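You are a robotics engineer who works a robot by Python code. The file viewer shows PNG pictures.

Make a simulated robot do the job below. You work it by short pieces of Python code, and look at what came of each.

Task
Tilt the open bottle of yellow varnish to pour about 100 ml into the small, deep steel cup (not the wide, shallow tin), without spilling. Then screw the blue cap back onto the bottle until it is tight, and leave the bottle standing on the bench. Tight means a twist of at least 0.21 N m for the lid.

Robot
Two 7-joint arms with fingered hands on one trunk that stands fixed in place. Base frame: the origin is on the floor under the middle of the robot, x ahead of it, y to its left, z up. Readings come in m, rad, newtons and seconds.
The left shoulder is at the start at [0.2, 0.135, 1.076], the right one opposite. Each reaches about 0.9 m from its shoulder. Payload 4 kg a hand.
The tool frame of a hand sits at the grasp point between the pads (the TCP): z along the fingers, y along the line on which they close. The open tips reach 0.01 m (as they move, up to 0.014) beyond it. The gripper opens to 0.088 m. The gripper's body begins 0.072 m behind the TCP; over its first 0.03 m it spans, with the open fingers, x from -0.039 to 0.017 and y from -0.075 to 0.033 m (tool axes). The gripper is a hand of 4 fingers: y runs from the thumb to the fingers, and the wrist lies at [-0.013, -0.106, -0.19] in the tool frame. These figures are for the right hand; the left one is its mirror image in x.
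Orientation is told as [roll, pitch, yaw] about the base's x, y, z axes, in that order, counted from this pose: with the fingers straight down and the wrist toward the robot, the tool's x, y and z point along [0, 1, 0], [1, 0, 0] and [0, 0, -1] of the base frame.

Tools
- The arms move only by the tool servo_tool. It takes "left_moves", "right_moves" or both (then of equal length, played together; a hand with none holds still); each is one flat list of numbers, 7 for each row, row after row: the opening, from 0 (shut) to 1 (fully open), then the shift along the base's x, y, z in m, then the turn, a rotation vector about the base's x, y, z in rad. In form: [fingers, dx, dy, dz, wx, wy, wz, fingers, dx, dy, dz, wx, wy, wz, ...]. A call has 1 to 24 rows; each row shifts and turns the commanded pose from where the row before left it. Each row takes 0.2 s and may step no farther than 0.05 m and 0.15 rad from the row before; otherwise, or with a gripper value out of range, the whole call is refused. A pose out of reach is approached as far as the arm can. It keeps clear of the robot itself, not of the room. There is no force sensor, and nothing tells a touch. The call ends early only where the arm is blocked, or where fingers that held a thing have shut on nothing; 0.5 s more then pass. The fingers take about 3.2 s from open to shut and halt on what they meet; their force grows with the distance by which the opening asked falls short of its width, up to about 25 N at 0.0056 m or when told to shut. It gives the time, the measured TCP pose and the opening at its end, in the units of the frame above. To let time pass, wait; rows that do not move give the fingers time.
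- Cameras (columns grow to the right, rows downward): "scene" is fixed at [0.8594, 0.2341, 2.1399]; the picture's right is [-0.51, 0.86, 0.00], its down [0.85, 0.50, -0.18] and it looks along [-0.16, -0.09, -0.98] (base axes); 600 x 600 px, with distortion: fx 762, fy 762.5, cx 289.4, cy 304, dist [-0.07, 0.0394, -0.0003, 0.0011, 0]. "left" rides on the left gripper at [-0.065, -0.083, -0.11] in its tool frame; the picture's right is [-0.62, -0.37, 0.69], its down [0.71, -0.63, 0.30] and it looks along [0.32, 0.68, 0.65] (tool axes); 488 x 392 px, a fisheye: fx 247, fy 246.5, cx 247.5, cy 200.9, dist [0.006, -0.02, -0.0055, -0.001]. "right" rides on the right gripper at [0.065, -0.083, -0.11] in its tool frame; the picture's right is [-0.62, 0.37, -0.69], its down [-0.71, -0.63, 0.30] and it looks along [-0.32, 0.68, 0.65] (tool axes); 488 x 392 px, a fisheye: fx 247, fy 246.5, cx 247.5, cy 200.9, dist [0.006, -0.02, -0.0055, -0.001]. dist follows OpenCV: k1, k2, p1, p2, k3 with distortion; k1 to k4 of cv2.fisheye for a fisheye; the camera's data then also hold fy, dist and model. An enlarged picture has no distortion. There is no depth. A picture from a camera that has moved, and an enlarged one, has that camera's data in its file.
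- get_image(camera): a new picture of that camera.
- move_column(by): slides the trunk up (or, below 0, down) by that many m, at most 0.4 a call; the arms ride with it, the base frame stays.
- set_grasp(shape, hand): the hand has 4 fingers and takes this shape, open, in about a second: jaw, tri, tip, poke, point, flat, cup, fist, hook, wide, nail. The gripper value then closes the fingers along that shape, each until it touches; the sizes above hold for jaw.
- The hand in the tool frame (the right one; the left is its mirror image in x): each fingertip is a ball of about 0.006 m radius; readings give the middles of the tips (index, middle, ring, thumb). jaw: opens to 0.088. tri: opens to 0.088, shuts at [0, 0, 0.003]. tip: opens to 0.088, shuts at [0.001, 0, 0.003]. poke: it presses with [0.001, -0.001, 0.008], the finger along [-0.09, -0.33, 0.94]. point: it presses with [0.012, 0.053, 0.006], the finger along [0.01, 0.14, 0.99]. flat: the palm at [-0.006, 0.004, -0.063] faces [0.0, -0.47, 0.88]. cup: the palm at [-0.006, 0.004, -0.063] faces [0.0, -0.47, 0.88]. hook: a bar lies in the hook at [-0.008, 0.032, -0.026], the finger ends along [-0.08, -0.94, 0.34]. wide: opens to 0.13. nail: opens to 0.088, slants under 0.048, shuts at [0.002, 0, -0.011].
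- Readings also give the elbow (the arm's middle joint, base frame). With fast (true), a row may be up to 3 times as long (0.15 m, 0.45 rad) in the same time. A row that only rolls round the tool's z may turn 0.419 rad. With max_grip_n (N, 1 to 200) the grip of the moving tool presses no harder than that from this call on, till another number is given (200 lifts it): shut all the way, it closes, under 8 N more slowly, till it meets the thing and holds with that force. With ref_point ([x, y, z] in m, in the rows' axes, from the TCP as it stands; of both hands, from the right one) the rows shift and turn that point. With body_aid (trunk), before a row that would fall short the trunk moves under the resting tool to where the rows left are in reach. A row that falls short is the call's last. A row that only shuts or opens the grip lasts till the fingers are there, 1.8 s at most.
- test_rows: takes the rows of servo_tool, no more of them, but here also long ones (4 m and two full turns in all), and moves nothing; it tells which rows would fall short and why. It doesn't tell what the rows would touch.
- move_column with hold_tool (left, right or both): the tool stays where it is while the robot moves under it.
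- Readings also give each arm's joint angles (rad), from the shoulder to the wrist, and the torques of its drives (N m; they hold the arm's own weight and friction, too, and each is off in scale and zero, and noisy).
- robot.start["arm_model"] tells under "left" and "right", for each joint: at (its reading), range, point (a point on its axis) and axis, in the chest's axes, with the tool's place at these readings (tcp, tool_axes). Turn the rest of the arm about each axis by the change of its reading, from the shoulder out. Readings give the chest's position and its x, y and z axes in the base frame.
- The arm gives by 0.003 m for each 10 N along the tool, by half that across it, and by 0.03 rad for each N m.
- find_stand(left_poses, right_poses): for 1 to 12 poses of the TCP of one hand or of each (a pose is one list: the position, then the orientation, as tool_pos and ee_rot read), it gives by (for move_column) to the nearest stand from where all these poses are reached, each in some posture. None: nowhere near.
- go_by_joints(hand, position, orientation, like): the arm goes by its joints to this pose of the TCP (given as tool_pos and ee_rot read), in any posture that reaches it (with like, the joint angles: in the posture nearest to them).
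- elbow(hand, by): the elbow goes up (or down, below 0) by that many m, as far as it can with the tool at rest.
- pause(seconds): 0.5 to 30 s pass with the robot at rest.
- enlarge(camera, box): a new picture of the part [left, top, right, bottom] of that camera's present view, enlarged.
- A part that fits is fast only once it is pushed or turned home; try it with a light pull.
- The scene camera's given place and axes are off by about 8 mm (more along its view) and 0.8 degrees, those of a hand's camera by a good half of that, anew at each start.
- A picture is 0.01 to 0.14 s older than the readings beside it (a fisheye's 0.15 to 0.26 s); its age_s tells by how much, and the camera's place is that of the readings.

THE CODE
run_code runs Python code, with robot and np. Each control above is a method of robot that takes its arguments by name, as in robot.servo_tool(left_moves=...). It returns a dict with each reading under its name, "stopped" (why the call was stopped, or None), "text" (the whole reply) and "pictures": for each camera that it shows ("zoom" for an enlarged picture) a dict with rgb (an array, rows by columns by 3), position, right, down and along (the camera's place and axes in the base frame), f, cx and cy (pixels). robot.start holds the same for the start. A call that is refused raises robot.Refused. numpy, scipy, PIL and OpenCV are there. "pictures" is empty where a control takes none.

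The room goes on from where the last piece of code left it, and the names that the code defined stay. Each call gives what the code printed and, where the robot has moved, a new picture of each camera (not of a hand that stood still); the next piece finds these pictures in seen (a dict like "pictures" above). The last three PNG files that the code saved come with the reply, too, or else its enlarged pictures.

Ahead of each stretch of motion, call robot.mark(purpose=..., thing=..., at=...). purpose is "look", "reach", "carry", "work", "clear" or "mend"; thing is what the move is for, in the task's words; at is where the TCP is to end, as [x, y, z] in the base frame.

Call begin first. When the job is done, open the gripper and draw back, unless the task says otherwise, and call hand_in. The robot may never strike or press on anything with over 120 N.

Request:
begin()

```text
The code runs in /workdir/runs/start0.
t: 0.0
left_tool_pos: [0.4919, 0.3727, 1.206]
left_ee_rot: [-0.001, 0.002, 0.0]
left_opening: 0.0876
left_shape: jaw
left_fingertips: [[-0.0049, 0.0489, 0.0013], [0.009, 0.0509, 0.0032], [0.0234, 0.05, 0.0001], [-0.0006, -0.0507, 0.0008]]
left_joint angles: [0.77, -0.126, -0.148, 1.939, 0.588, 0.988, -1.166]
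left_joint torques: [-0.04, -6.1, 0.42, -4.78, 0.63, -0.24, 0.1]
left_elbow: [0.1888, 0.1345, 1.4398]
right_tool_pos: [0.6278, -0.1133, 1.0679]
right_ee_rot: [0.0, 0.001, 0.0]
right_opening: 0.0878
right_shape: jaw
right_fingertips: [[0.005, 0.049, 0.0024], [-0.0087, 0.0499, 0.0037], [-0.0237, 0.0493, 0.0002], [0.0, -0.0499, 0.0013]]
right_joint angles: [-0.319, 0.045, -0.3, 2.225, -0.005, 0.227, 0.028]
right_joint torques: [-0.03, -7.48, -0.47, -6.3, 0.02, -0.45, 0.02]
right_elbow: [0.2477, -0.1308, 1.4328]
trunk travel left (down, up): [-0.531, 0.239]
chest position: [0.2008, -0.0008, 1.0743]
chest axes: [[1.0, -0.0002, -0.0011], [0.0002, 1.0, -0.0001], [0.0011, 0.0001, 1.0]]
at 0 s; pictures: scene, right, left
```

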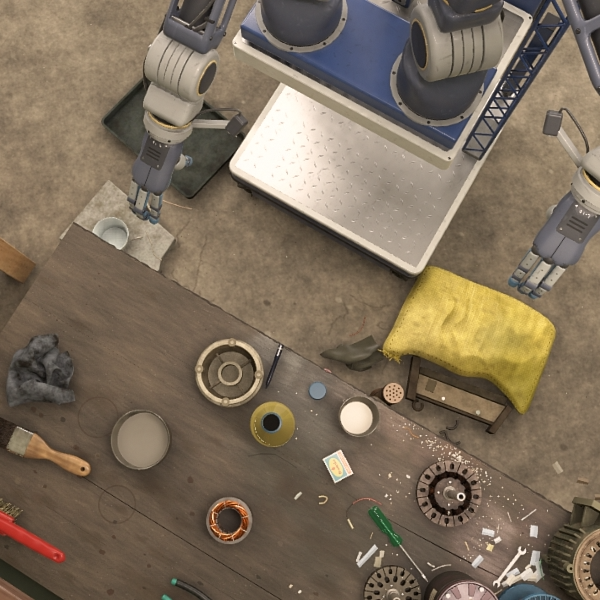

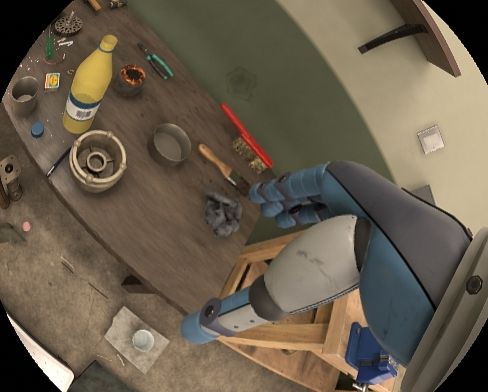

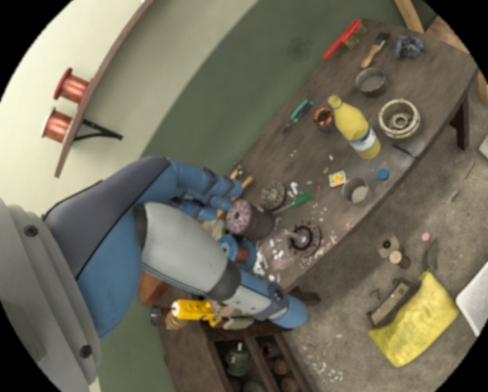

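```python
import cv2, json
from PIL import Image
S=robot.start
print(S.keys())
print(json.dumps(S['arm_model'],default=lambda o:o.tolist()))
for k,p in S['pictures'].items():
    print(k,{a:b for a,b in p.items() if a!='rgb'})
zs=robot.enlarge(camera='scene',box=[240,350,390,500])['pictures']['zoom']
zr=robot.enlarge(camera='right',box=[0,20,140,160])['pictures']['zoom']
zl=robot.enlarge(camera='left',box=[300,85,430,215])['pictures']['zoom']
for p in (zs,zr,zl): print(p['rgb'].shape,{a:b for a,b in p.items() if a!='rgb'})
```

```text
dict_keys(['stopped', 'text', 't', 'left_tool_pos', 'left_ee_rot', 'left_opening', 'left_shape', 'left_fingertips', 'left_joint angles', 'left_joint torques', 'left_elbow', 'right_tool_pos', 'right_ee_rot', 'right_opening', 'right_shape', 'right_fingertips', 'right_joint angles', 'right_joint torques', 'right_elbow', 'trunk travel left (down, up)', 'chest position', 'chest axes', 'pictures', 'arm_model'])
{"left": {"at": [0.77021, -0.12584, -0.14818, 1.93924, 0.58765, 0.98855, -1.1664], "range": [[-2.16421, 2.16421], [-1.46608, 2.05949], [-2.56563, 2.56563], [0.03491, 2.56563], [-2.86234, 2.86234], [-2.00713, 2.00713], [-3.00197, 3.00197]], "point": [[-0.001, 0.1349, -0.1495], [-0.0012, 0.1349, 0.0005], [-0.0111, 0.1254, 0.1078], [-0.0118, 0.1325, 0.3626], [0.0538, 0.2185, 0.3739], [0.1828, 0.3854, 0.3216], [0.225, 0.3854, 0.2658]], "axis": [[-0.0011, -0.0001, 1.0], [-0.6963, 0.7178, -0.0007], [0.0912, 0.0876, -0.992], [-0.7938, 0.6079, -0.0193], [-0.5938, -0.7677, 0.2407], [-0.7335, 0.3936, -0.5541], [-0.6027, 0.0001, 0.798]], "slides": [false, false, false, false, false, false, false], "tcp": [0.2889, 0.3728, 0.1319], "tool_axes": [[0.0003, 1.0, 0.0], [1.0, -0.0003, 0.0011], [0.0011, 0.0, -1.0]]}, "right": {"at": [-0.31922, 0.04485, -0.3002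, 2.22547, -0.00489, 0.22759, 0.02845], "range": [[-2.16421, 2.16421], [-1.46608, 2.05949], [-2.56563, 2.56563], [0.03491, 2.56563], [-2.86234, 2.86234], [-2.00713, 2.00713], [-3.00197, 3.00197]], "point": [[-0.001, -0.1351, -0.1495], [-0.0012, -0.1351, 0.0005], [0.0033, -0.1336, 0.1085], [0.0507, -0.1294, 0.359], [0.1529, -0.1279, 0.3218], [0.3196, -0.1265, 0.1824], [0.3618, -0.1265, 0.1265]], "axis": [[0.0011, 0.0001, -1.0], [-0.3139, 0.9495, -0.0002], [0.0414, 0.0139, 0.999], [-0.0194, 0.9997, -0.0131], [0.7672, 0.0064, -0.6414], [-0.0225, 0.9996, -0.0169], [0.6027, 0.0001, -0.798]], "slides": [false, false, false, false, false, false, false], "tcp": [0.4257, -0.1139, -0.0073], "tool_axes": [[0.0002, 1.0, 0.0002], [1.0, -0.0002, 0.0011], [0.0011, 0.0002, -1.0]]}}
scene {'position': array([0.8594, 0.2341, 2.1399]), 'right': array([-0.5074,  0.8617,  0.    ]), 'down': array([ 0.8475,  0.499 , -0.1811]), 'along': array([-0.1561, -0.0919, -0.9835]), 'f': 762.0, 'cx': 289.4, 'cy': 304.0, 'fy': 762.5, 'dist': array([-0.07  ,  0.0394, -0.0003,  0.0011,  0.    ]), 'model': 'radial', 'age_s': 0.023}
right {'position': array([ 0.5464, -0.0492,  1.1767]), 'right': array([ 0.37  , -0.6209,  0.691 ]), 'down': array([-0.6309, -0.714 , -0.3037]), 'along': array([ 0.682 , -0.3235, -0.6559]), 'f': 247.0, 'cx': 247.5, 'cy': 200.9, 'fy': 246.5, 'dist': array([ 0.006 , -0.02  , -0.0055, -0.001 ]), 'model': 'fisheye', 'age_s': 0.23}
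left {'position': array([0.4067, 0.3091, 1.3159]), 'right': array([-0.369 , -0.6198, -0.6925]), 'down': array([-0.6307,  0.7144, -0.3033]), 'along': array([ 0.6827,  0.3248, -0.6545]), 'f': 247.0, 'cx': 247.5, 'cy': 200.9, 'fy': 246.5, 'dist': array([ 0.006 , -0.02  , -0.0055, -0.001 ]), 'model': 'fisheye', 'age_s': 0.219}
(600, 600, 3) {'position': array([0.8594, 0.2341, 2.1399]), 'right': array([-0.5074,  0.8617,  0.    ]), 'down': array([ 0.8475,  0.499 , -0.1811]), 'along': array([-0.1561, -0.0919, -0.9835]), 'f': 3028.0, 'cx': 197.8, 'cy': -182.8, 'age_s': 0.023}
(488, 488, 3) {'position': array([ 0.5464, -0.0492,  1.1767]), 'right': array([ 0.37  , -0.6209,  0.691 ]), 'down': array([-0.6309, -0.714 , -0.3037]), 'along': array([ 0.682 , -0.3235, -0.6559]), 'f': 248.3, 'cx': 532.3, 'cy': 532.3, 'age_s': 0.23}
(488, 488, 3) {'position': array([0.4067, 0.3091, 1.3159]), 'right': array([-0.369 , -0.6198, -0.6925]), 'down': array([-0.6307,  0.7144, -0.3033]), 'along': array([ 0.6827,  0.3248, -0.6545]), 'f': 598.8, 'cx': -129.6, 'cy': 419.1, 'age_s': 0.219}
at 0 s; pictures: 002_zoom.png, 003_zoom.png, 004_zoom.png
```

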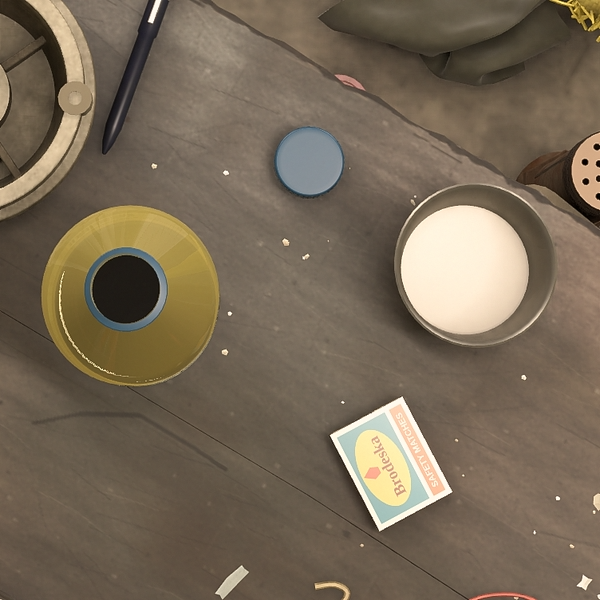

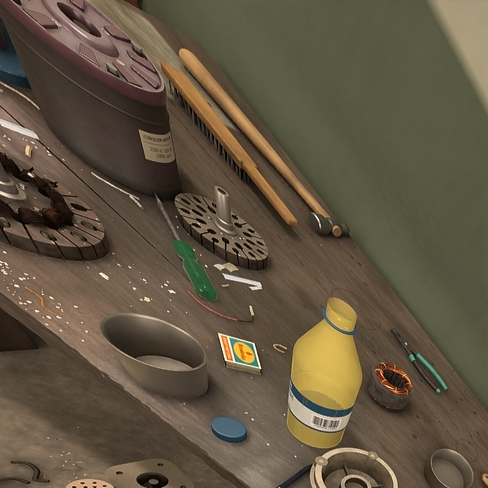

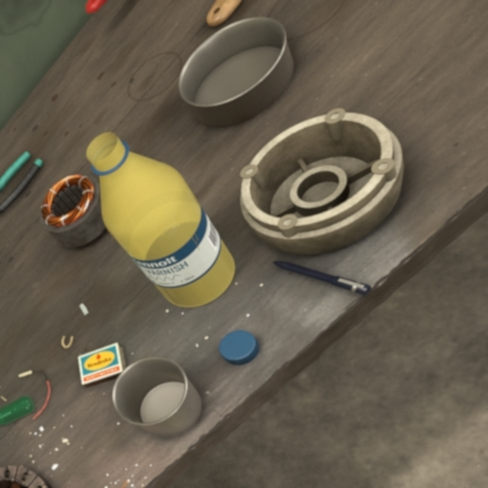

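```python
from scipy.spatial.transform import Rotation as Rot
from scipy.optimize import least_squares
np.set_printoptions(precision=4,suppress=True,linewidth=160)
def camR(p): return np.array([p['right'],p['down'],p['along']]).T
def Kof(p): return np.array([[p['f'],0,p['cx']],[0,p.get('fy',p['f']),p['cy']],[0,0,1.]])
def ray(p,u,v):
    pt=np.array([[[u,v]]],float)
    m=p.get('model')
    if m=='fisheye': x=cv2.fisheye.undistortPoints(pt,Kof(p),np.array(p['dist']))[0,0]
    elif m=='radial': x=cv2.undistortPoints(pt,Kof(p),np.array(p['dist']))[0,0]
    else: x=[(u-p['cx'])/p['f'],(v-p['cy'])/p['f']]
    d=camR(p)@np.array([x[0],x[1],1]); return np.array(p['position']),d/np.linalg.norm(d)
def proj(p,P):
    P=np.atleast_2d(P).astype(float); c=(P-p['position'])@camR(p); m=p.get('model')
    if m=='fisheye': return cv2.fisheye.projectPoints(c[None],np.zeros(3),np.zeros(3),Kof(p),np.array(p['dist']))[0][0]
    if m=='radial': return cv2.projectPoints(c,np.zeros(3),np.zeros(3),Kof(p),np.array(p['dist']))[0][:,0]
    return c[:,:2]/c[:,2:]*p['f']+[p['cx'],p['cy']]
def tri(*obs):
    A=np.zeros((3,3));b=np.zeros(3);rs=[ray(*o) for o in obs]
    for o,d in rs:
        M=np.eye(3)-np.outer(d,d);A+=M;b+=M@o
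    X=np.linalg.solve(A,b)
    return X,np.array([np.linalg.norm(np.cross(X-o,d)) for o,d in rs])
def atz(p,u,v,z):
    o,d=ray(p,u,v);return o+d*(z-o[2])/d[2]
print('cap',tri((zs,309,161),(zr,229,427),(zl,238,345)))
print('mouth',tri((zs,126,288),(zr,341,307),(zl,103,146)))
print('cup rim',tri((zs,475,265),(zr,153,342),(zl,150,391)))
print('cup bot',tri((zs,464,270),(zl,163,405)))
print('match',tri((zs,391,463),(zr,239,351),(zl,101,361)))
zs2=robot.enlarge(camera='scene',box=[290,360,390,460])['pictures']['zoom']
zr2=robot.enlarge(camera='right',box=[40,30,145,135])['pictures']['zoom']
zl2=robot.enlarge(camera='left',box=[315,88,397,170])['pictures']['zoom']
```

```text
cap (array([0.739 , 0.2251, 0.6639]), array([0.0062, 0.0066, 0.0062]))
mouth (array([0.8403, 0.1886, 0.9039]), array([0.0051, 0.0045, 0.0062]))
cup rim (array([0.7437, 0.3169, 0.7111]), array([0.0072, 0.0087, 0.0068]))
cup bot (array([0.7508, 0.3161, 0.6608]), array([0.0036, 0.0036]))
match (array([0.8431, 0.3296, 0.665 ]), array([0.007 , 0.0081, 0.0086]))
at 0 s; pictures: 005_zoom.png, 006_zoom.png, 007_zoom.png
```

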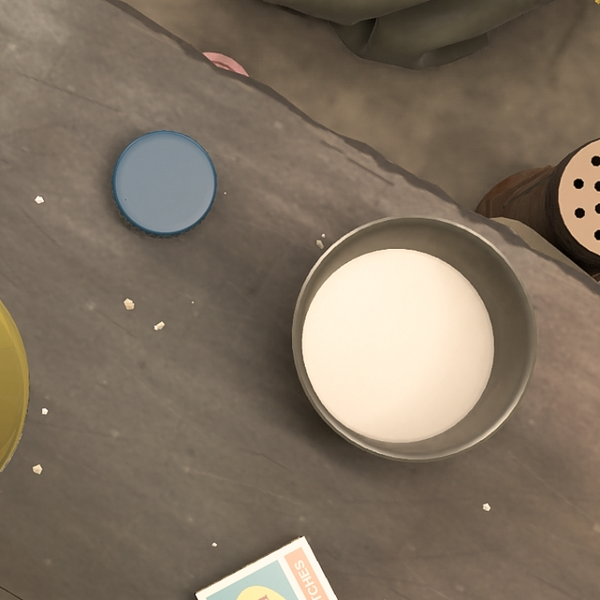

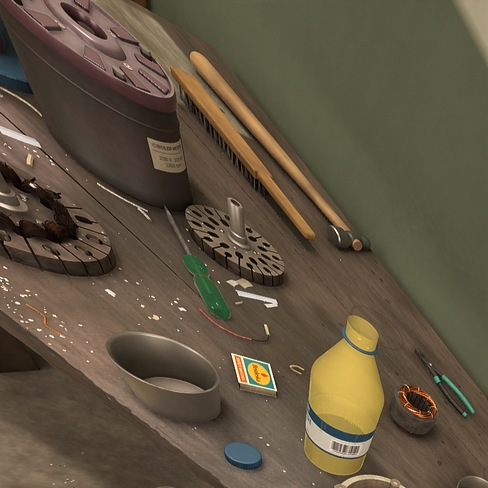

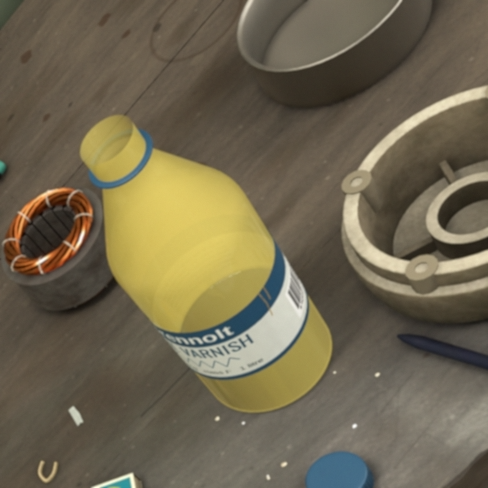

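```python
zr3=robot.enlarge(camera='right',box=[75,30,125,80])['pictures']['zoom']
zr4=robot.enlarge(camera='right',box=[55,80,110,135])['pictures']['zoom']
zl3=robot.enlarge(camera='left',box=[322,140,400,218])['pictures']['zoom']
for p in (zr3,zr4,zl3): print(p['rgb'].shape,p['f'],p['cx'],p['cy'])
```

```text
(488, 488, 3) 938.4 1048.8 1042.0
(488, 488, 3) 968.3 1108.2 741.7
(488, 488, 3) 1167.0 -363.7 367.7
at 0 s; pictures: 008_zoom.png, 009_zoom.png, 010_zoom.png
```

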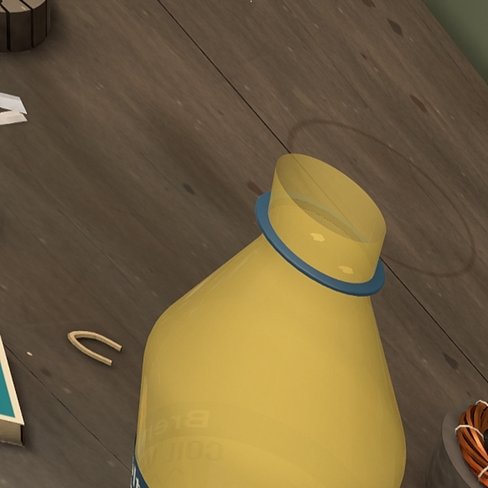

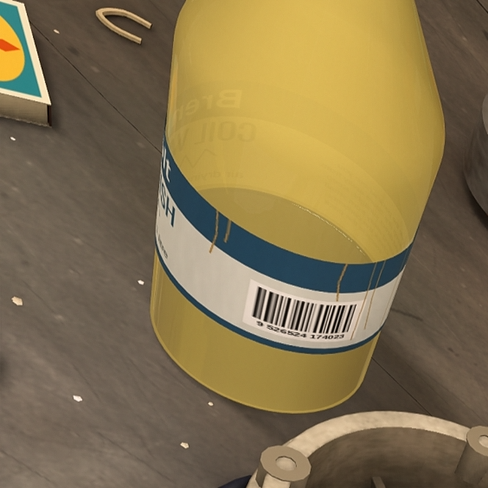

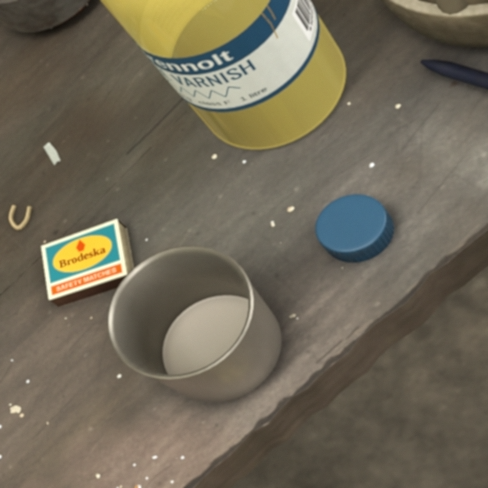

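```python
zs3=robot.enlarge(camera='scene',box=[160,280,480,600])['pictures']['zoom']
zs4=robot.enlarge(camera='scene',box=[222,374,322,474])['pictures']['zoom']
zl4=robot.enlarge(camera='left',box=[215,90,415,290])['pictures']['zoom']
```

```text
at 0 s; pictures: 011_zoom.png, 012_zoom.png, 013_zoom.png
```

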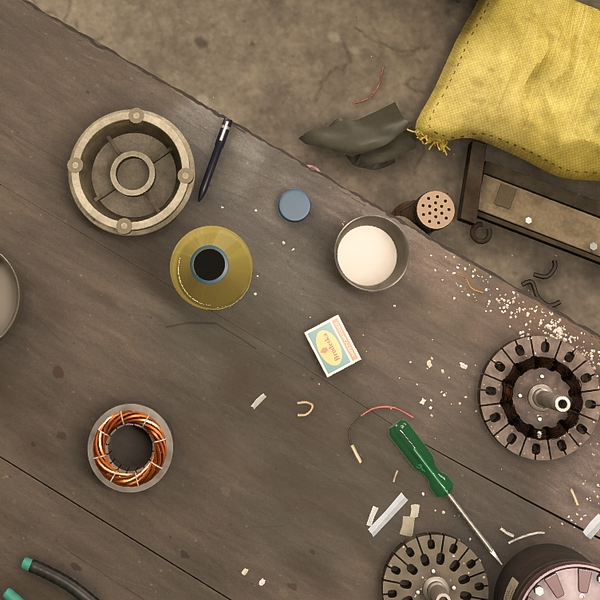

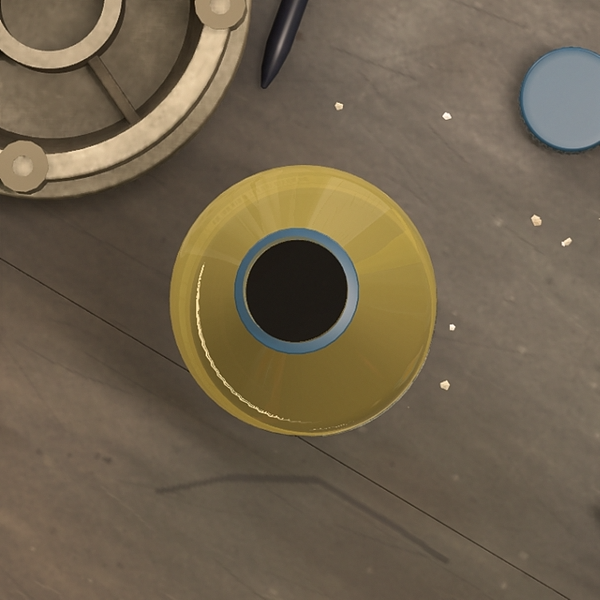

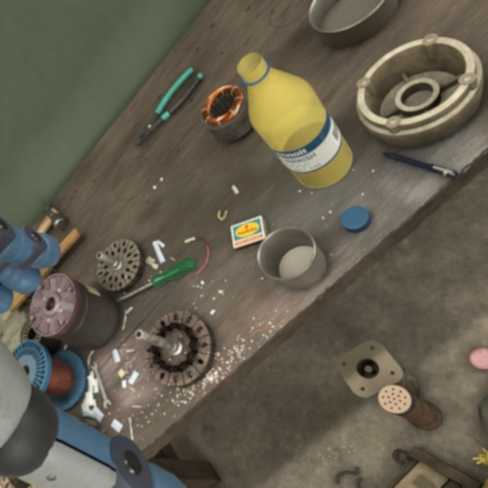

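```python
s0,r0,l0=[S['pictures'][k] for k in ('scene','right','left')]
za=robot.enlarge(camera='scene',box=[80,160,190,270])['pictures']['zoom']
zb=robot.enlarge(camera='scene',box=[480,220,580,320])['pictures']['zoom']
zc=robot.enlarge(camera='right',box=[100,170,320,390])['pictures']['zoom']
R0=np.array([[0,1,0],[1,0,0],[0,0,-1.]]).T
def Rtool(rpy): return Rot.from_euler('xyz',rpy).as_matrix()@R0
def rpy_of(R): return Rot.from_matrix(R@R0.T).as_euler('xyz')
def tipsW(r,h): return np.array(r[h+'_tool_pos'])+np.array(r[h+'_fingertips'])@Rtool(r[h+'_ee_rot']).T
print(proj(za,tipsW(S,'right')));print(proj(zb,tipsW(S,'left')));print(proj(zc,tipsW(S,'right')))
```

```text
[[392.7171 300.5546]
 [349.4006 280.199 ]
 [301.6991 247.6705]
 [568.5662  -6.6602]]
[[171.2366 342.3917]
 [222.2121 384.4987]
 [288.7406 411.615 ]
 [402.4097 -35.7289]]
[[359.4146  39.1504]
 [374.262   58.1321]
 [395.9208  77.2237]
 [265.5954 239.1393]]
at 0 s; pictures: 014_zoom.png, 015_zoom.png, 016_zoom.png
```

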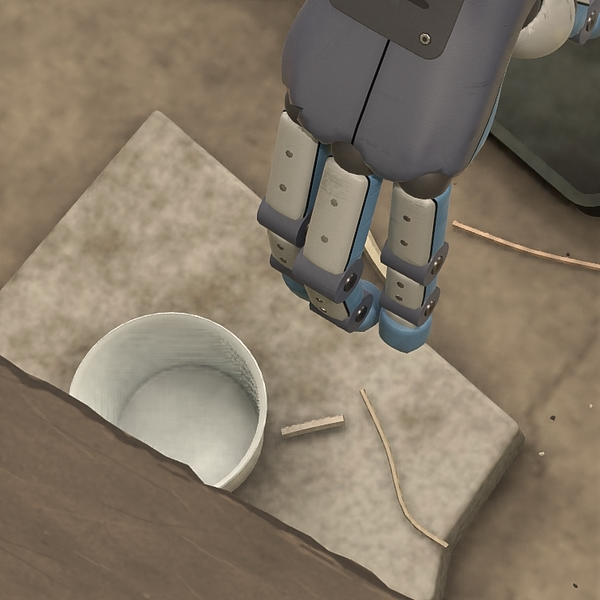

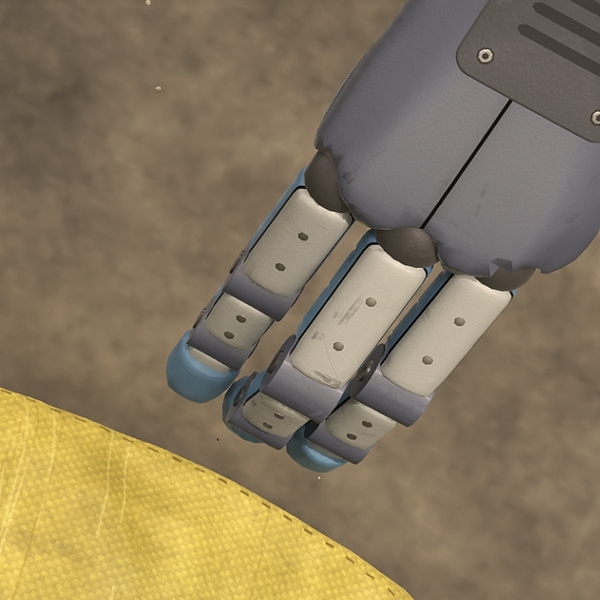

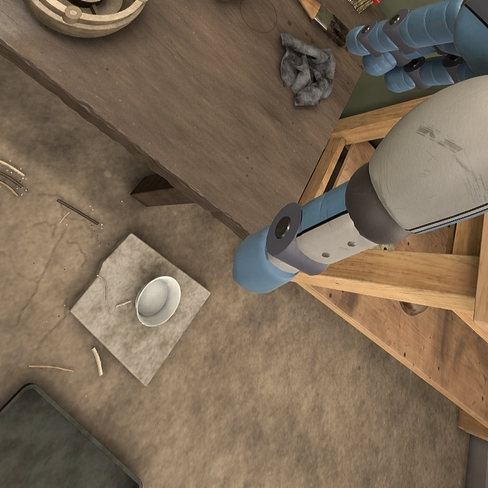

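```python
def corr(p,c):
    q=dict(p);R=camR(p);q['position']=np.array(p['position'])+R@c[:3];R2=R@Rot.from_rotvec(c[3:6]).as_matrix()
    q['right'],q['down'],q['along']=R2.T;return q
s,r,l=0,1,2
OBS={
'A':[(s,zs4,339,106),(r,zr4,184,445),(l,zl3,398,106)],
'B':[(s,zs4,447,116),(r,zr4,77,398),(l,zl3,372,165)],
'C':[(s,zs4,536,220),(r,zr4,17,301),(l,zl3,291,209)],
'D':[(s,zs4,566,242),(l,zl3,273,224)],
'E':[(s,zs4,452,327),(r,zr4,113,283),(l,zl3,244,157)],
'F':[(s,zs4,445,385),(l,zl3,214,157)],
'G':[(s,zs3,245,572),(l,zl4,161,180)],
'H':[(s,zs3,262,582),(l,zl4,154,189)],
'I':[(s,zs3,429,364),(l,zl3,15,410)],
'pen':[(s,zs4,264,87),(l,zl3,421,62)],
'b1':[(s,zs,75,97),(r,zr4,286,464),(l,zl2,421,271)],
'b2':[(s,zs4,23,166),(r,zr4,483,440),(l,zl2,356,182)],
'b3':[(s,zs3,76,165),(l,zl,249,172)],
'b4':[(s,zs3,136,116),(l,zl,383,167)],
'm1':[(s,zs,452,490),(r,zr2,230,353),(l,zl3,48,300)],
'm2':[(s,zs,401,397),(r,zr2,240,383),(l,zl3,128,274)],
'm3':[(s,zs,330,434),(r,zr4,51,104),(l,zl3,118,220)],
'm4':[(s,zs,381,530),(r,zr2,269,364),(l,zl3,42,245)],
'mouth':[(s,zs4,296.5,291),(r,zr3,330,198),(l,zl2,107,140)],
'cap':[(s,zs2,164,181),(r,zr2,243,452),(l,zl3,352,222)],
'slab1':[(s,za,158,110),(r,zc,146,385)],
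'slab2':[(s,za,520,430),(r,zc,70,312)],
}
OBS['b3']=[(s,zs3,76,165),(l,zl,336,116)]
names=list(OBS);X0=np.array([tri(*[o[1:] for o in OBS[n]])[0] for n in names])
KN=[(s,za,405,328,tipsW(S,'right')[0],.002),(s,zb,196,375,tipsW(S,'left')[0],.002),(r,zc,356,41,tipsW(S,'right')[0],.002),(r,zc,256,264,tipsW(S,'right')[3],.004),(l,l0,294,312,tipsW(S,'left')[3],.004)]
def res(x):
    C=x[:18].reshape(3,6);zt=x[18];X=x[19:].reshape(-1,3);e=[]
    for i,n in enumerate(names):
        for c,p,u,v in OBS[n]:
            o,d=ray(corr(p,C[c]),u,v);e+=list(np.cross(X[i]-o,d)/(0.004 if 'slab' in n else 0.0006))
        if len(n)==1:e.append((X[i,2]-zt-.001)/.0007)
    for c,p,u,v,P,sg in KN:
        o,d=ray(corr(p,C[c]),u,v);e+=list(np.cross(P-o,d)/sg)
    e+=list(C[0]/[.005,.005,.01,.008,.008,.008])+list(C[1]/([.003]*3+[.005]*3))+list(C[2]/([.003]*3+[.005]*3))
    return np.array(e)
sol=least_squares(res,np.r_[np.zeros(18),.65,X0.ravel()],x_scale=.01)
CC=sol.x[:18].reshape(3,6);print(CC,sol.x[18],sol.cost)
PT=dict(zip(names,sol.x[19:].reshape(-1,3)))
for n in names:print(n,PT[n],tri(*[(corr(p,CC[c]),u,v) for c,p,u,v in OBS[n]])[1])
```

```text
[[-0.0027 -0.0019  0.0108  0.0056 -0.0004 -0.003 ]
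 [ 0.0005 -0.0006  0.0019  0.0058  0.0094  0.0036]
 [-0.0011 -0.0002 -0.0008  0.0002  0.0006  0.0004]] 0.6586408938056766 111.78682470167703
A [0.7758 0.1568 0.6595] [0.0003 0.0004 0.0002]
B [0.7608 0.1884 0.6595] [0.0003 0.0004 0.0002]
C [0.7749 0.23   0.6596] [0.0003 0.0005 0.0003]
D [0.7758 0.2419 0.6596] [0.0002 0.0002]
E [0.8152 0.2245 0.6605] [0.0029 0.0061 0.0036]
F [0.8344 0.2315 0.6597] [0.0001 0.0001]
G [1.0731 0.3604 0.6595] [0.0003 0.0003]
H [1.0723 0.3808 0.6591] [0.0008 0.0008]
I [0.805  0.4193 0.6598] [0.0001 0.0001]
pen [0.7829 0.1335 0.6634] [0.0002 0.0002]
b1 [0.7709 0.1123 0.7187] [0.0009 0.001  0.001 ]
b2 [0.8444 0.0857 0.7211] [0.     0.0001 0.0001]
b3 [0.8172 0.0117 0.72  ] [0.0007 0.0007]
b4 [0.7446 0.038  0.7181] [0. 0.]
m1 [0.8355 0.3557 0.6746] [0.0003 0.0003 0.0005]
m2 [0.8108 0.3133 0.6728] [0.0007 0.0011 0.0005]
m3 [0.8425 0.2934 0.6738] [0.0004 0.0012 0.0009]
m4 [0.8683 0.3351 0.6746] [0.001  0.0004 0.0007]
mouth [0.8371 0.1844 0.909 ] [0.0003 0.0003 0.0005]
cap [0.7364 0.2201 0.6762] [0.0001 0.0008 0.0007]
slab1 [ 0.4728 -0.5999  0.059 ] [0.0021 0.0021]
slab2 [ 0.5184 -0.3504  0.0357] [0.0013 0.0013]
at 0 s; pictures: none, as the robot has not moved
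```

```python
OBS['E']=[OBS['E'][0],OBS['E'][2]];OBS['D'].append((r,zr4,-100,0)) if False else None
sol=least_squares(res,sol.x,x_scale=.01)
CC=sol.x[:18].reshape(3,6);ZT=sol.x[18];print(CC,ZT,sol.cost)
PT=dict(zip(names,sol.x[19:].reshape(-1,3)))
for n in ['mouth','cap','b1','b2','b3','b4','m1','pen']:print(n,PT[n],tri(*[(corr(p,CC[c]),u,v) for c,p,u,v in OBS[n]])[1])
def circfit(obs,z=None,xy=None,x0=(.8,.2,.7,.03)):
    def f(x):
        zz=x[2] if z is None else z; c=x[:2] if xy is None else xy
        return [np.linalg.norm(atz(p,u,v,zz)[:2]-c)-x[3] for p,pts in obs for u,v in pts]
    o=least_squares(f,x0);x=o.x.copy()
    if z is not None:x[2]=z
    if xy is not None:x[:2]=xy
    return x,np.abs(o.fun).max()
cs=lambda p:corr(p,CC[0]);cr=lambda p:corr(p,CC[1]);cl=lambda p:corr(p,CC[2])
print('cup rim',circfit([(cs(zs2),[(292,340),(537,340),(414,216),(414,461)]),(cl(zl3),[(109,320),(185,247),(253,305),(175,378)])],x0=(.74,.31,.72,.037)))
print('cup floor',circfit([(cs(zs2),[(302,345),(493,345),(398,249),(398,441)]),(cl(zl3),[(163,350),(222,295),(180,314)])],x0=(.74,.31,.66,.03)))
print('cap',circfit([(cs(zs2),[(112,181),(217,181),(164,129),(164,234)]),(cl(zl3),[(316,227),(388,218),(355,194),(348,251)])],x0=(.74,.22,.67,.017)))
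print('mouth',circfit([(cs(zs4),[(243.5,291),(349.5,291),(296,238),(296,344)]),(cr(zr3),[(292,153),(386,228),(275,170),(365,243)])],x0=(.84,.18,.9,.017)))
print('ring',circfit([(cs(zs4),[(234,291),(359,291),(296,228),(296,353)]),(cr(zr3),[(255,208),(384,276),(358,294)])],x0=(.84,.18,.9,.017)))
print('base',circfit([(cr(zr4),[(152,320),(200,385),(290,413),(350,395)]),(cl(zl3),[(255,149),(320,122),(346,75),(220,139)])],x0=(.84,.18,.66,.04)))
print('shoulder',circfit([(cs(zs4),[(170,300),(437,300),(303,166),(303,436)])],z=.835))
print('label top',circfit([(cr(zr4),[(167,146),(200,196),(270,241),(350,264),(410,248)]),(cl(zl2),[(165,331),(210,327),(255,298),(277,250)])],x0=(.84,.18,.75,.04)))
print('liquid',circfit([(cr(zr4),[(225,187),(270,193),(320,213),(360,245)]),(cl(zl2),[(182,322),(205,291),(240,271),(262,268)])],xy=PT['mouth'][:2],x0=(.84,.18,.72,.04)))
print('bell',circfit([(cs(zs3),[(67,172),(195,172),(131,108),(131,236)])],z=.71))
print('edge',atz(cs(zs3),100,48,ZT),atz(cs(zs3),310,168,ZT),atz(cs(zs3),550,308,ZT))
def circ(c,rad,n=(0,0,1),N=48):
    n=np.array(n,float);a=np.cross(n,[0.3,.5,.1]);a/=np.linalg.norm(a);b=np.cross(n,a);t=np.linspace(0,2*np.pi,N)[:,None]
    return np.array(c)+rad*(np.cos(t)*a+np.sin(t)*b)
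def overlay(p,curves,fn,k=2):
    im=cv2.resize(np.ascontiguousarray(p['rgb']),None,fx=k,fy=k,interpolation=cv2.INTER_CUBIC)
    for c in curves:
        for u,v in proj(p,c):
            if abs(u)<5000 and abs(v)<5000: cv2.circle(im,(int(round((u+.5)*k-.5)),int(round((v+.5)*k-.5))),1,(255,0,0),-1)
    Image.fromarray(im).save(fn)
```

```text
[[-0.0021 -0.0031  0.0073  0.0041 -0.0011 -0.0025]
 [ 0.0011 -0.0008  0.0031  0.0029  0.0063  0.0033]
 [-0.0007  0.0009 -0.0007  0.0006 -0.0001  0.0005]] 0.655339028220982 23.332933798038265
mouth [0.8384 0.1845 0.9068] [0.0003 0.0003 0.0005]
cap [0.7372 0.2206 0.6731] [0.0003 0.0004 0.0005]
b1 [0.7719 0.1122 0.7157] [0.0008 0.0005 0.0009]
b2 [0.8457 0.0855 0.7178] [0.0003 0.0005 0.0003]
b3 [0.8186 0.0111 0.717 ] [0.0007 0.0007]
b4 [0.7456 0.0375 0.715 ] [0. 0.]
m1 [0.8368 0.3568 0.6713] [0.0003 0.0006 0.0007]
pen [0.7843 0.1334 0.66  ] [0.0002 0.0002]
cup rim (array([0.7434, 0.3115, 0.7178, 0.0374]), np.float64(0.00040208409903959297))
cup floor (array([0.7434, 0.3111, 0.6601, 0.0305]), np.float64(0.00012020005824027805))
cap (array([0.7374, 0.2206, 0.6719, 0.0167]), np.float64(0.00038180277389304046))
mouth (array([0.8387, 0.1844, 0.9071, 0.0141]), np.float64(0.00047200538993442606))
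ring (array([0.8382, 0.1839, 0.891 , 0.0168]), np.float64(0.00029541232824157465))
base (array([0.838 , 0.1841, 0.6598, 0.0379]), np.float64(0.0010424862131447055))
shoulder (array([0.8386, 0.1852, 0.835 , 0.0377]), np.float64(1.3347248295637881e-05))
label top (array([0.8385, 0.1839, 0.7752, 0.0401]), np.float64(0.0005667931269028176))
liquid (array([0.8384, 0.1845, 0.715 , 0.0368]), np.float64(0.0006128727277529347))
bell (array([0.7959, 0.0619, 0.71  , 0.0646]), np.float64(2.337737896360159e-05))
edge [ 0.6981 -0.0417  0.6553] [0.6948 0.2151 0.6553] [0.6937 0.5002 0.6553]
at 0 s; pictures: none, as the robot has not moved
```

```python
B=np.array([.8384,.1844]);CUP=np.array([.7434,.3113]);CAP=np.array([.7373,.2206]);ZT=.657
cur=[circ([*B,z],rr) for z,rr in [(.658,.0377),(.715,.037),(.835,.0377),(.891,.0168),(.907,.0141)]]+[circ([*CUP,.7178],.0374),circ([*CUP,.66],.0305),circ([*CAP,.6725],.0165),circ([*CAP,.657],.0165)]
overlay(cl(zl2),cur,'o1.png');overlay(cl(zl3),cur,'o2.png');overlay(cr(zr4),cur,'o3.png')
```

```text
at 0 s; pictures: o1.png, o2.png, o3.png
```

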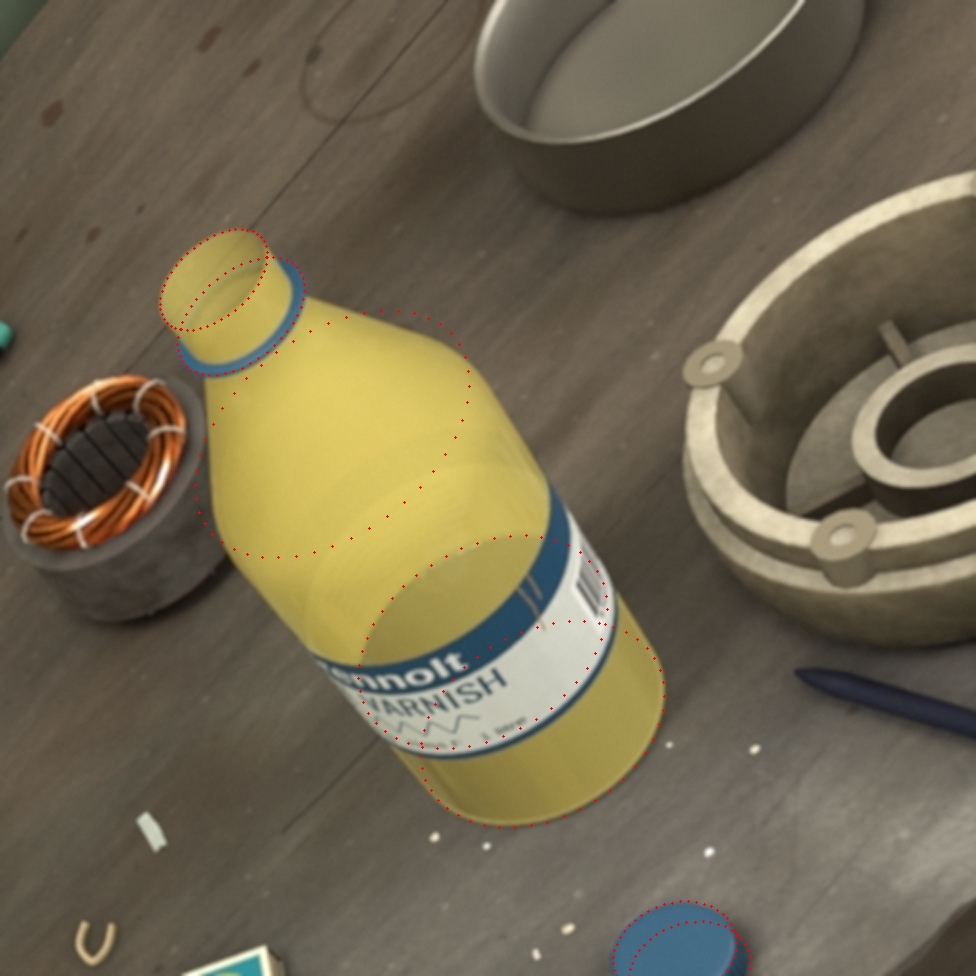

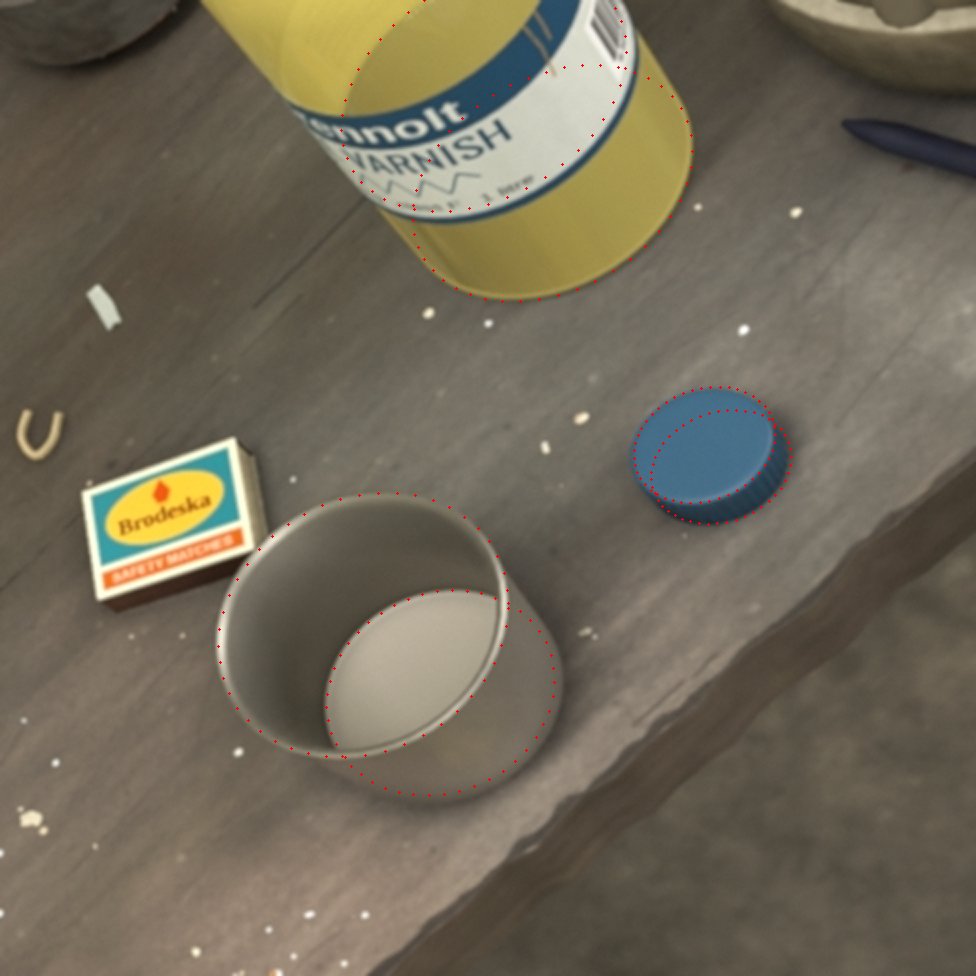

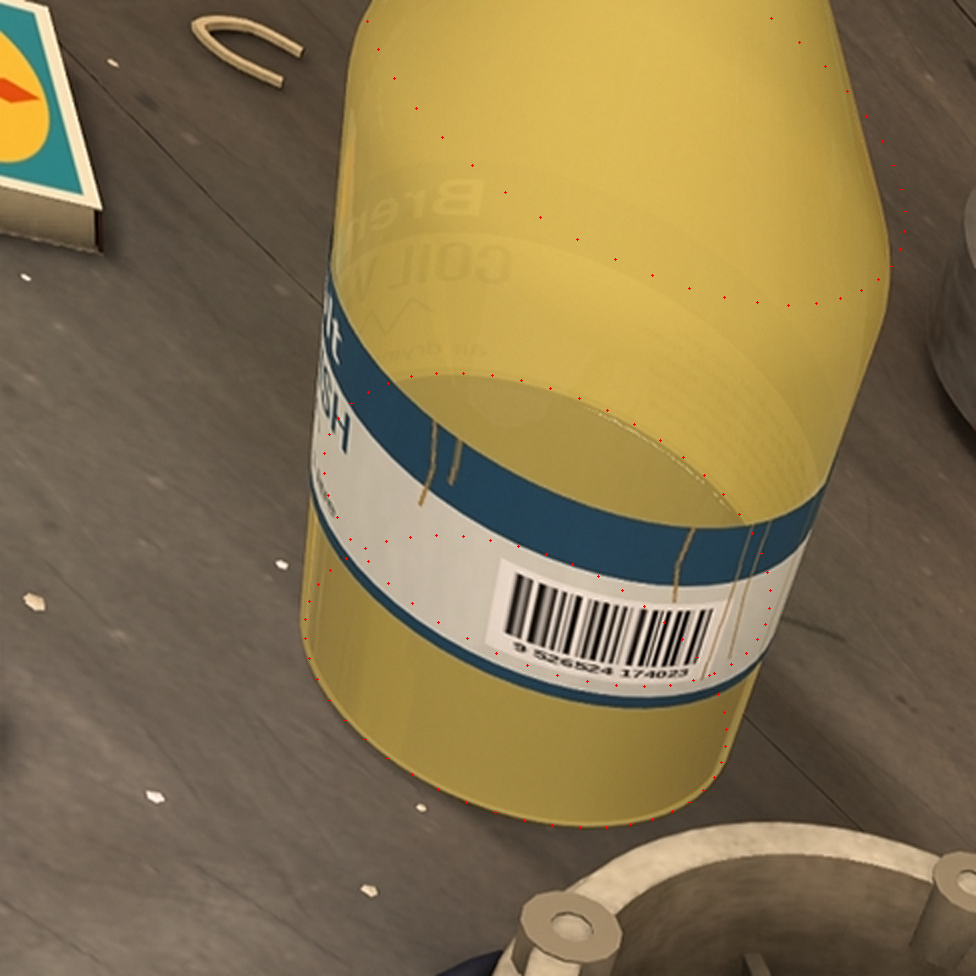

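```python
AM=S['arm_model'];CH=np.array(S['chest position'])
def fk(h,q,ch=None):
    m=AM[h];R=np.eye(3);t=np.zeros(3);pts=[];axs=[];ch=CH if ch is None else ch
    for i in range(7):
        a=np.array(m['axis'][i]);p=np.array(m['point'][i]);pts.append(R@p+t+ch);axs.append(R@a)
        Ri=Rot.from_rotvec(a/np.linalg.norm(a)*(q[i]-m['at'][i])).as_matrix()
        t=R@(p-Ri@p)+t;R=R@Ri
    return R@np.array(m['tcp'])+t+ch,R@np.array(m['tool_axes']).T,np.array(pts),np.array(axs)
def ik(h,P,R,q0,ch=None):
    q=np.array(q0,float);rg=np.array(AM[h]['range'])
    for it in range(60):
        p,Rr,pts,axs=fk(h,q,ch);e=np.r_[P-p,.3*Rot.from_matrix(R@Rr.T).as_rotvec()]
        if np.linalg.norm(e)<1e-4:break
        J=np.vstack([np.cross(axs,p-pts).T,.3*axs.T])
        dq=J.T@np.linalg.solve(J@J.T+1e-4*np.eye(6),e);dq*=min(1,.2/np.abs(dq).max());q=np.clip(q+dq,rg[:,0],rg[:,1])
    return q,np.linalg.norm(e),pts
D=np.pi/180
Rz=lambda a:Rot.from_rotvec([0,0,a*D]).as_matrix()
Rax=lambda ax,a:Rot.from_rotvec(np.array(ax)/np.linalg.norm(ax)*a*D).as_matrix()
az=lambda a:np.array([np.cos(a*D),np.sin(a*D),0])
def side(h,psi):
    z=az(psi);x=np.array([0,0,1. if h=='right' else -1.]);return np.array([x,np.cross(z,x),z]).T
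def interp(P0,Ra,P1,Rb,n):
    w=Rot.from_matrix(Rb@Ra.T).as_rotvec()
    return [(P0+(P1-P0)*k/n,Rot.from_rotvec(w*k/n).as_matrix()@Ra) for k in range(1,n+1)]
def follow(h,way,q=None,ch=None):
    q=np.array(S[h+'_joint angles']) if q is None else q;P,R=fk(h,q,ch)[:2]
    for nm,P1,R1 in way:
        for a,b in interp(P,R,np.array(P1),R1,12):q,e,pts=ik(h,a,b,q,ch)
        P,R=np.array(P1),R1;print(h,nm,q.round(2),round(e,3),'elb',pts[3].round(2),'wr',pts[5].round(2))
def longrows(r,h,way):
    P=np.array(r[h+'_tool_pos']);R=Rtool(r[h+'_ee_rot']);o=[]
    for nm,P1,R1 in way:
        o+=[1,*(np.array(P1)-P),*Rot.from_matrix(R1@R.T).as_rotvec()];P,R=np.array(P1),R1
    return [float(v) for v in o]
wAr=[('grasp',[*B,.777],side('right',45)),('pour',[.83,.2,.762],Rax(az(35),-92)@side('right',70)),('back',[.81,.19,.777],side('right',55))]
wAl=[('cap',[*CAP,.67],R0),('wait',[.7,.35,.9],Rz(30)@R0),('top',[.81,.19,.95],Rz(100)@R0)]+[(str(a),[.81,.19,.9],Rz(a)@R0) for a in (110,60,0,-60,-110)]
wBl=[('grasp',[*B,.777],side('left',0)),('pour',[.83,.2,.762],Rax(az(35),-92)@side('left',35)),('back',[.81,.18,.777],side('left',-20))]
wBr=[('cap',[*CAP,.67],Rz(30)@R0),('wait',[.7,.0,.95],Rz(60)@R0),('top',[.81,.18,.95],Rz(90)@R0)]+[(str(a),[.81,.18,.9],Rz(a)@R0) for a in (100,60,0,-45)]
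follow('right',wAr);follow('left',wAl);follow('left',wBl);follow('right',wBr)
for h,w in (('right',wAr),('left',wAl),('left',wBl),('right',wBr)):
    print(robot.test_rows(**{h+'_moves':longrows(S,h,w)})['text'])
```

```text
right grasp [ 0.06  1.89  1.04  1.28 -0.39 -1.28  0.61] 0.0 elb [ 0.54 -0.12  0.95] wr [0.63 0.13 0.76]
right pour [-0.11  1.54  0.46  1.34 -0.49 -1.16 -0.31] 0.0 elb [ 0.56 -0.08  1.05] wr [0.66 0.07 0.78]
right back [ 0.14  1.85  0.97  1.41 -0.5  -1.2   0.67] 0.0 elb [ 0.54 -0.15  0.96] wr [0.61 0.1  0.76]
left cap [ 0.12  1.22 -0.13  1.75  2.73  0.51 -2.84] 0.0 elb [0.55 0.18 1.17] wr [0.63 0.23 0.86]
left wait [ 0.25  0.64 -0.21  1.97  2.84  0.1  -2.68] 0.0 elb [0.43 0.2  1.34] wr [0.6  0.31 1.09]
left top [-0.29  1.   -0.44  1.08  2.86 -1.26 -1.27] 0.0 elb [0.51 0.06 1.24] wr [0.82 0.08 1.14]
left 110 [-0.23  1.12 -0.36  0.97  2.86 -1.35 -1.1 ] 0.0 elb [0.53 0.07 1.2 ] wr [0.83 0.09 1.09]
left 60 [-0.26  0.87 -0.32  1.51  2.52 -0.59 -1.52] 0.0 elb [0.49 0.07 1.28] wr [0.75 0.1  1.09]
left 0 [ 0.35  0.78  0.31  1.68  2.11 -0.11 -2.34] 0.0 elb [0.47 0.22 1.31] wr [0.7  0.2  1.09]
left -60 [ 0.77  1.82  2.03  1.23  1.57 -1.4  -3.  ] 0.247 elb [0.48 0.36 1.  ] wr [0.78 0.29 1.09]
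left -110 [ 0.36  1.68  2.27  0.4   1.56 -1.89 -3.  ] 0.614 elb [0.55 0.21 1.08] wr [0.87 0.28 1.09]
left grasp [ 0.66  1.99  1.12  1.5   2.77  1.67 -2.7 ] 0.0 elb [0.48 0.3  0.92] wr [0.65 0.08 0.76]
left pour [ 0.73  2.06  1.68  1.71  2.86  1.58 -1.72] 0.219 elb [0.46 0.32 0.91] wr [0.68 0.09 0.94]
left back [ 0.77  1.79  0.84  1.71  2.67  1.48 -2.48] 0.0 elb [0.47 0.36 0.97] wr [0.6  0.15 0.76]
right cap [-0.59  1.33 -0.03  1.34  0.09 -0.17 -0.02] 0.0 elb [0.5  0.06 1.13] wr [0.65 0.16 0.86]
right wait [ 0.65  0.86  1.06  1.87 -0.55  0.38 -0.52] 0.0 elb [ 0.45 -0.28  1.3 ] wr [ 0.66 -0.1   1.14]
right top [-0.    1.33  1.18  0.74 -0.57  1.12 -1.04] 0.0 elb [ 0.55 -0.1   1.15] wr [0.82 0.07 1.14]
right 100 [-0.09  1.46  1.2   0.52 -0.58  1.26 -1.29] 0.0 elb [ 0.55 -0.07  1.1 ] wr [0.84 0.08 1.09]
right 60 [ 0.05  1.18  0.89  1.17 -0.65  0.56 -0.38] 0.0 elb [ 0.54 -0.12  1.19] wr [0.77 0.08 1.09]
right 0 [-0.63  0.95 -0.16  1.29 -0.54  0.41  1.02] 0.0 elb [0.46 0.04 1.25] wr [0.7  0.17 1.09]
right -45 [-0.77  1.18 -0.37  0.85 -0.34  1.07  1.57] 0.0 elb [0.46 0.09 1.18] wr [0.73 0.25 1.09]
every row is in reach
right fingertips at the last pose, as now bent (base frame): [[0.85, 0.163, 0.782], [0.852, 0.163, 0.768], [0.85, 0.161, 0.754], [0.769, 0.219, 0.777]]
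left hand would fall short: row 7, 8 (row 7: joint 7 at its end (1 is at the shoulder); short by 0.001 m and 0.541 rad; another posture of the arm reaches the last pose; with body_aid the robot looks for a place from which the rows are in reach)
left fingertips at the last pose, as now bent (base frame): [[0.787, 0.146, 0.899], [0.8, 0.14, 0.898], [0.813, 0.135, 0.901], [0.825, 0.237, 0.9]]
left hand would fall short: row 1, 2, 3 (row 1: joint 1, 2 at its end (1 is at the shoulder); short by 0.142 m and 0.506 rad; another posture of the arm reaches the last pose; with body_aid the robot looks for a place from which the rows are in reach)
left fingertips at the last pose, as now bent (base frame): [[0.827, 0.226, 0.783], [0.828, 0.226, 0.769], [0.825, 0.227, 0.755], [0.792, 0.133, 0.778]]
every row is in reach
right fingertips at the last pose, as now bent (base frame): [[0.847, 0.148, 0.898], [0.838, 0.138, 0.897], [0.828, 0.128, 0.9], [0.774, 0.215, 0.899]]
at 0 s; pictures: scene
```

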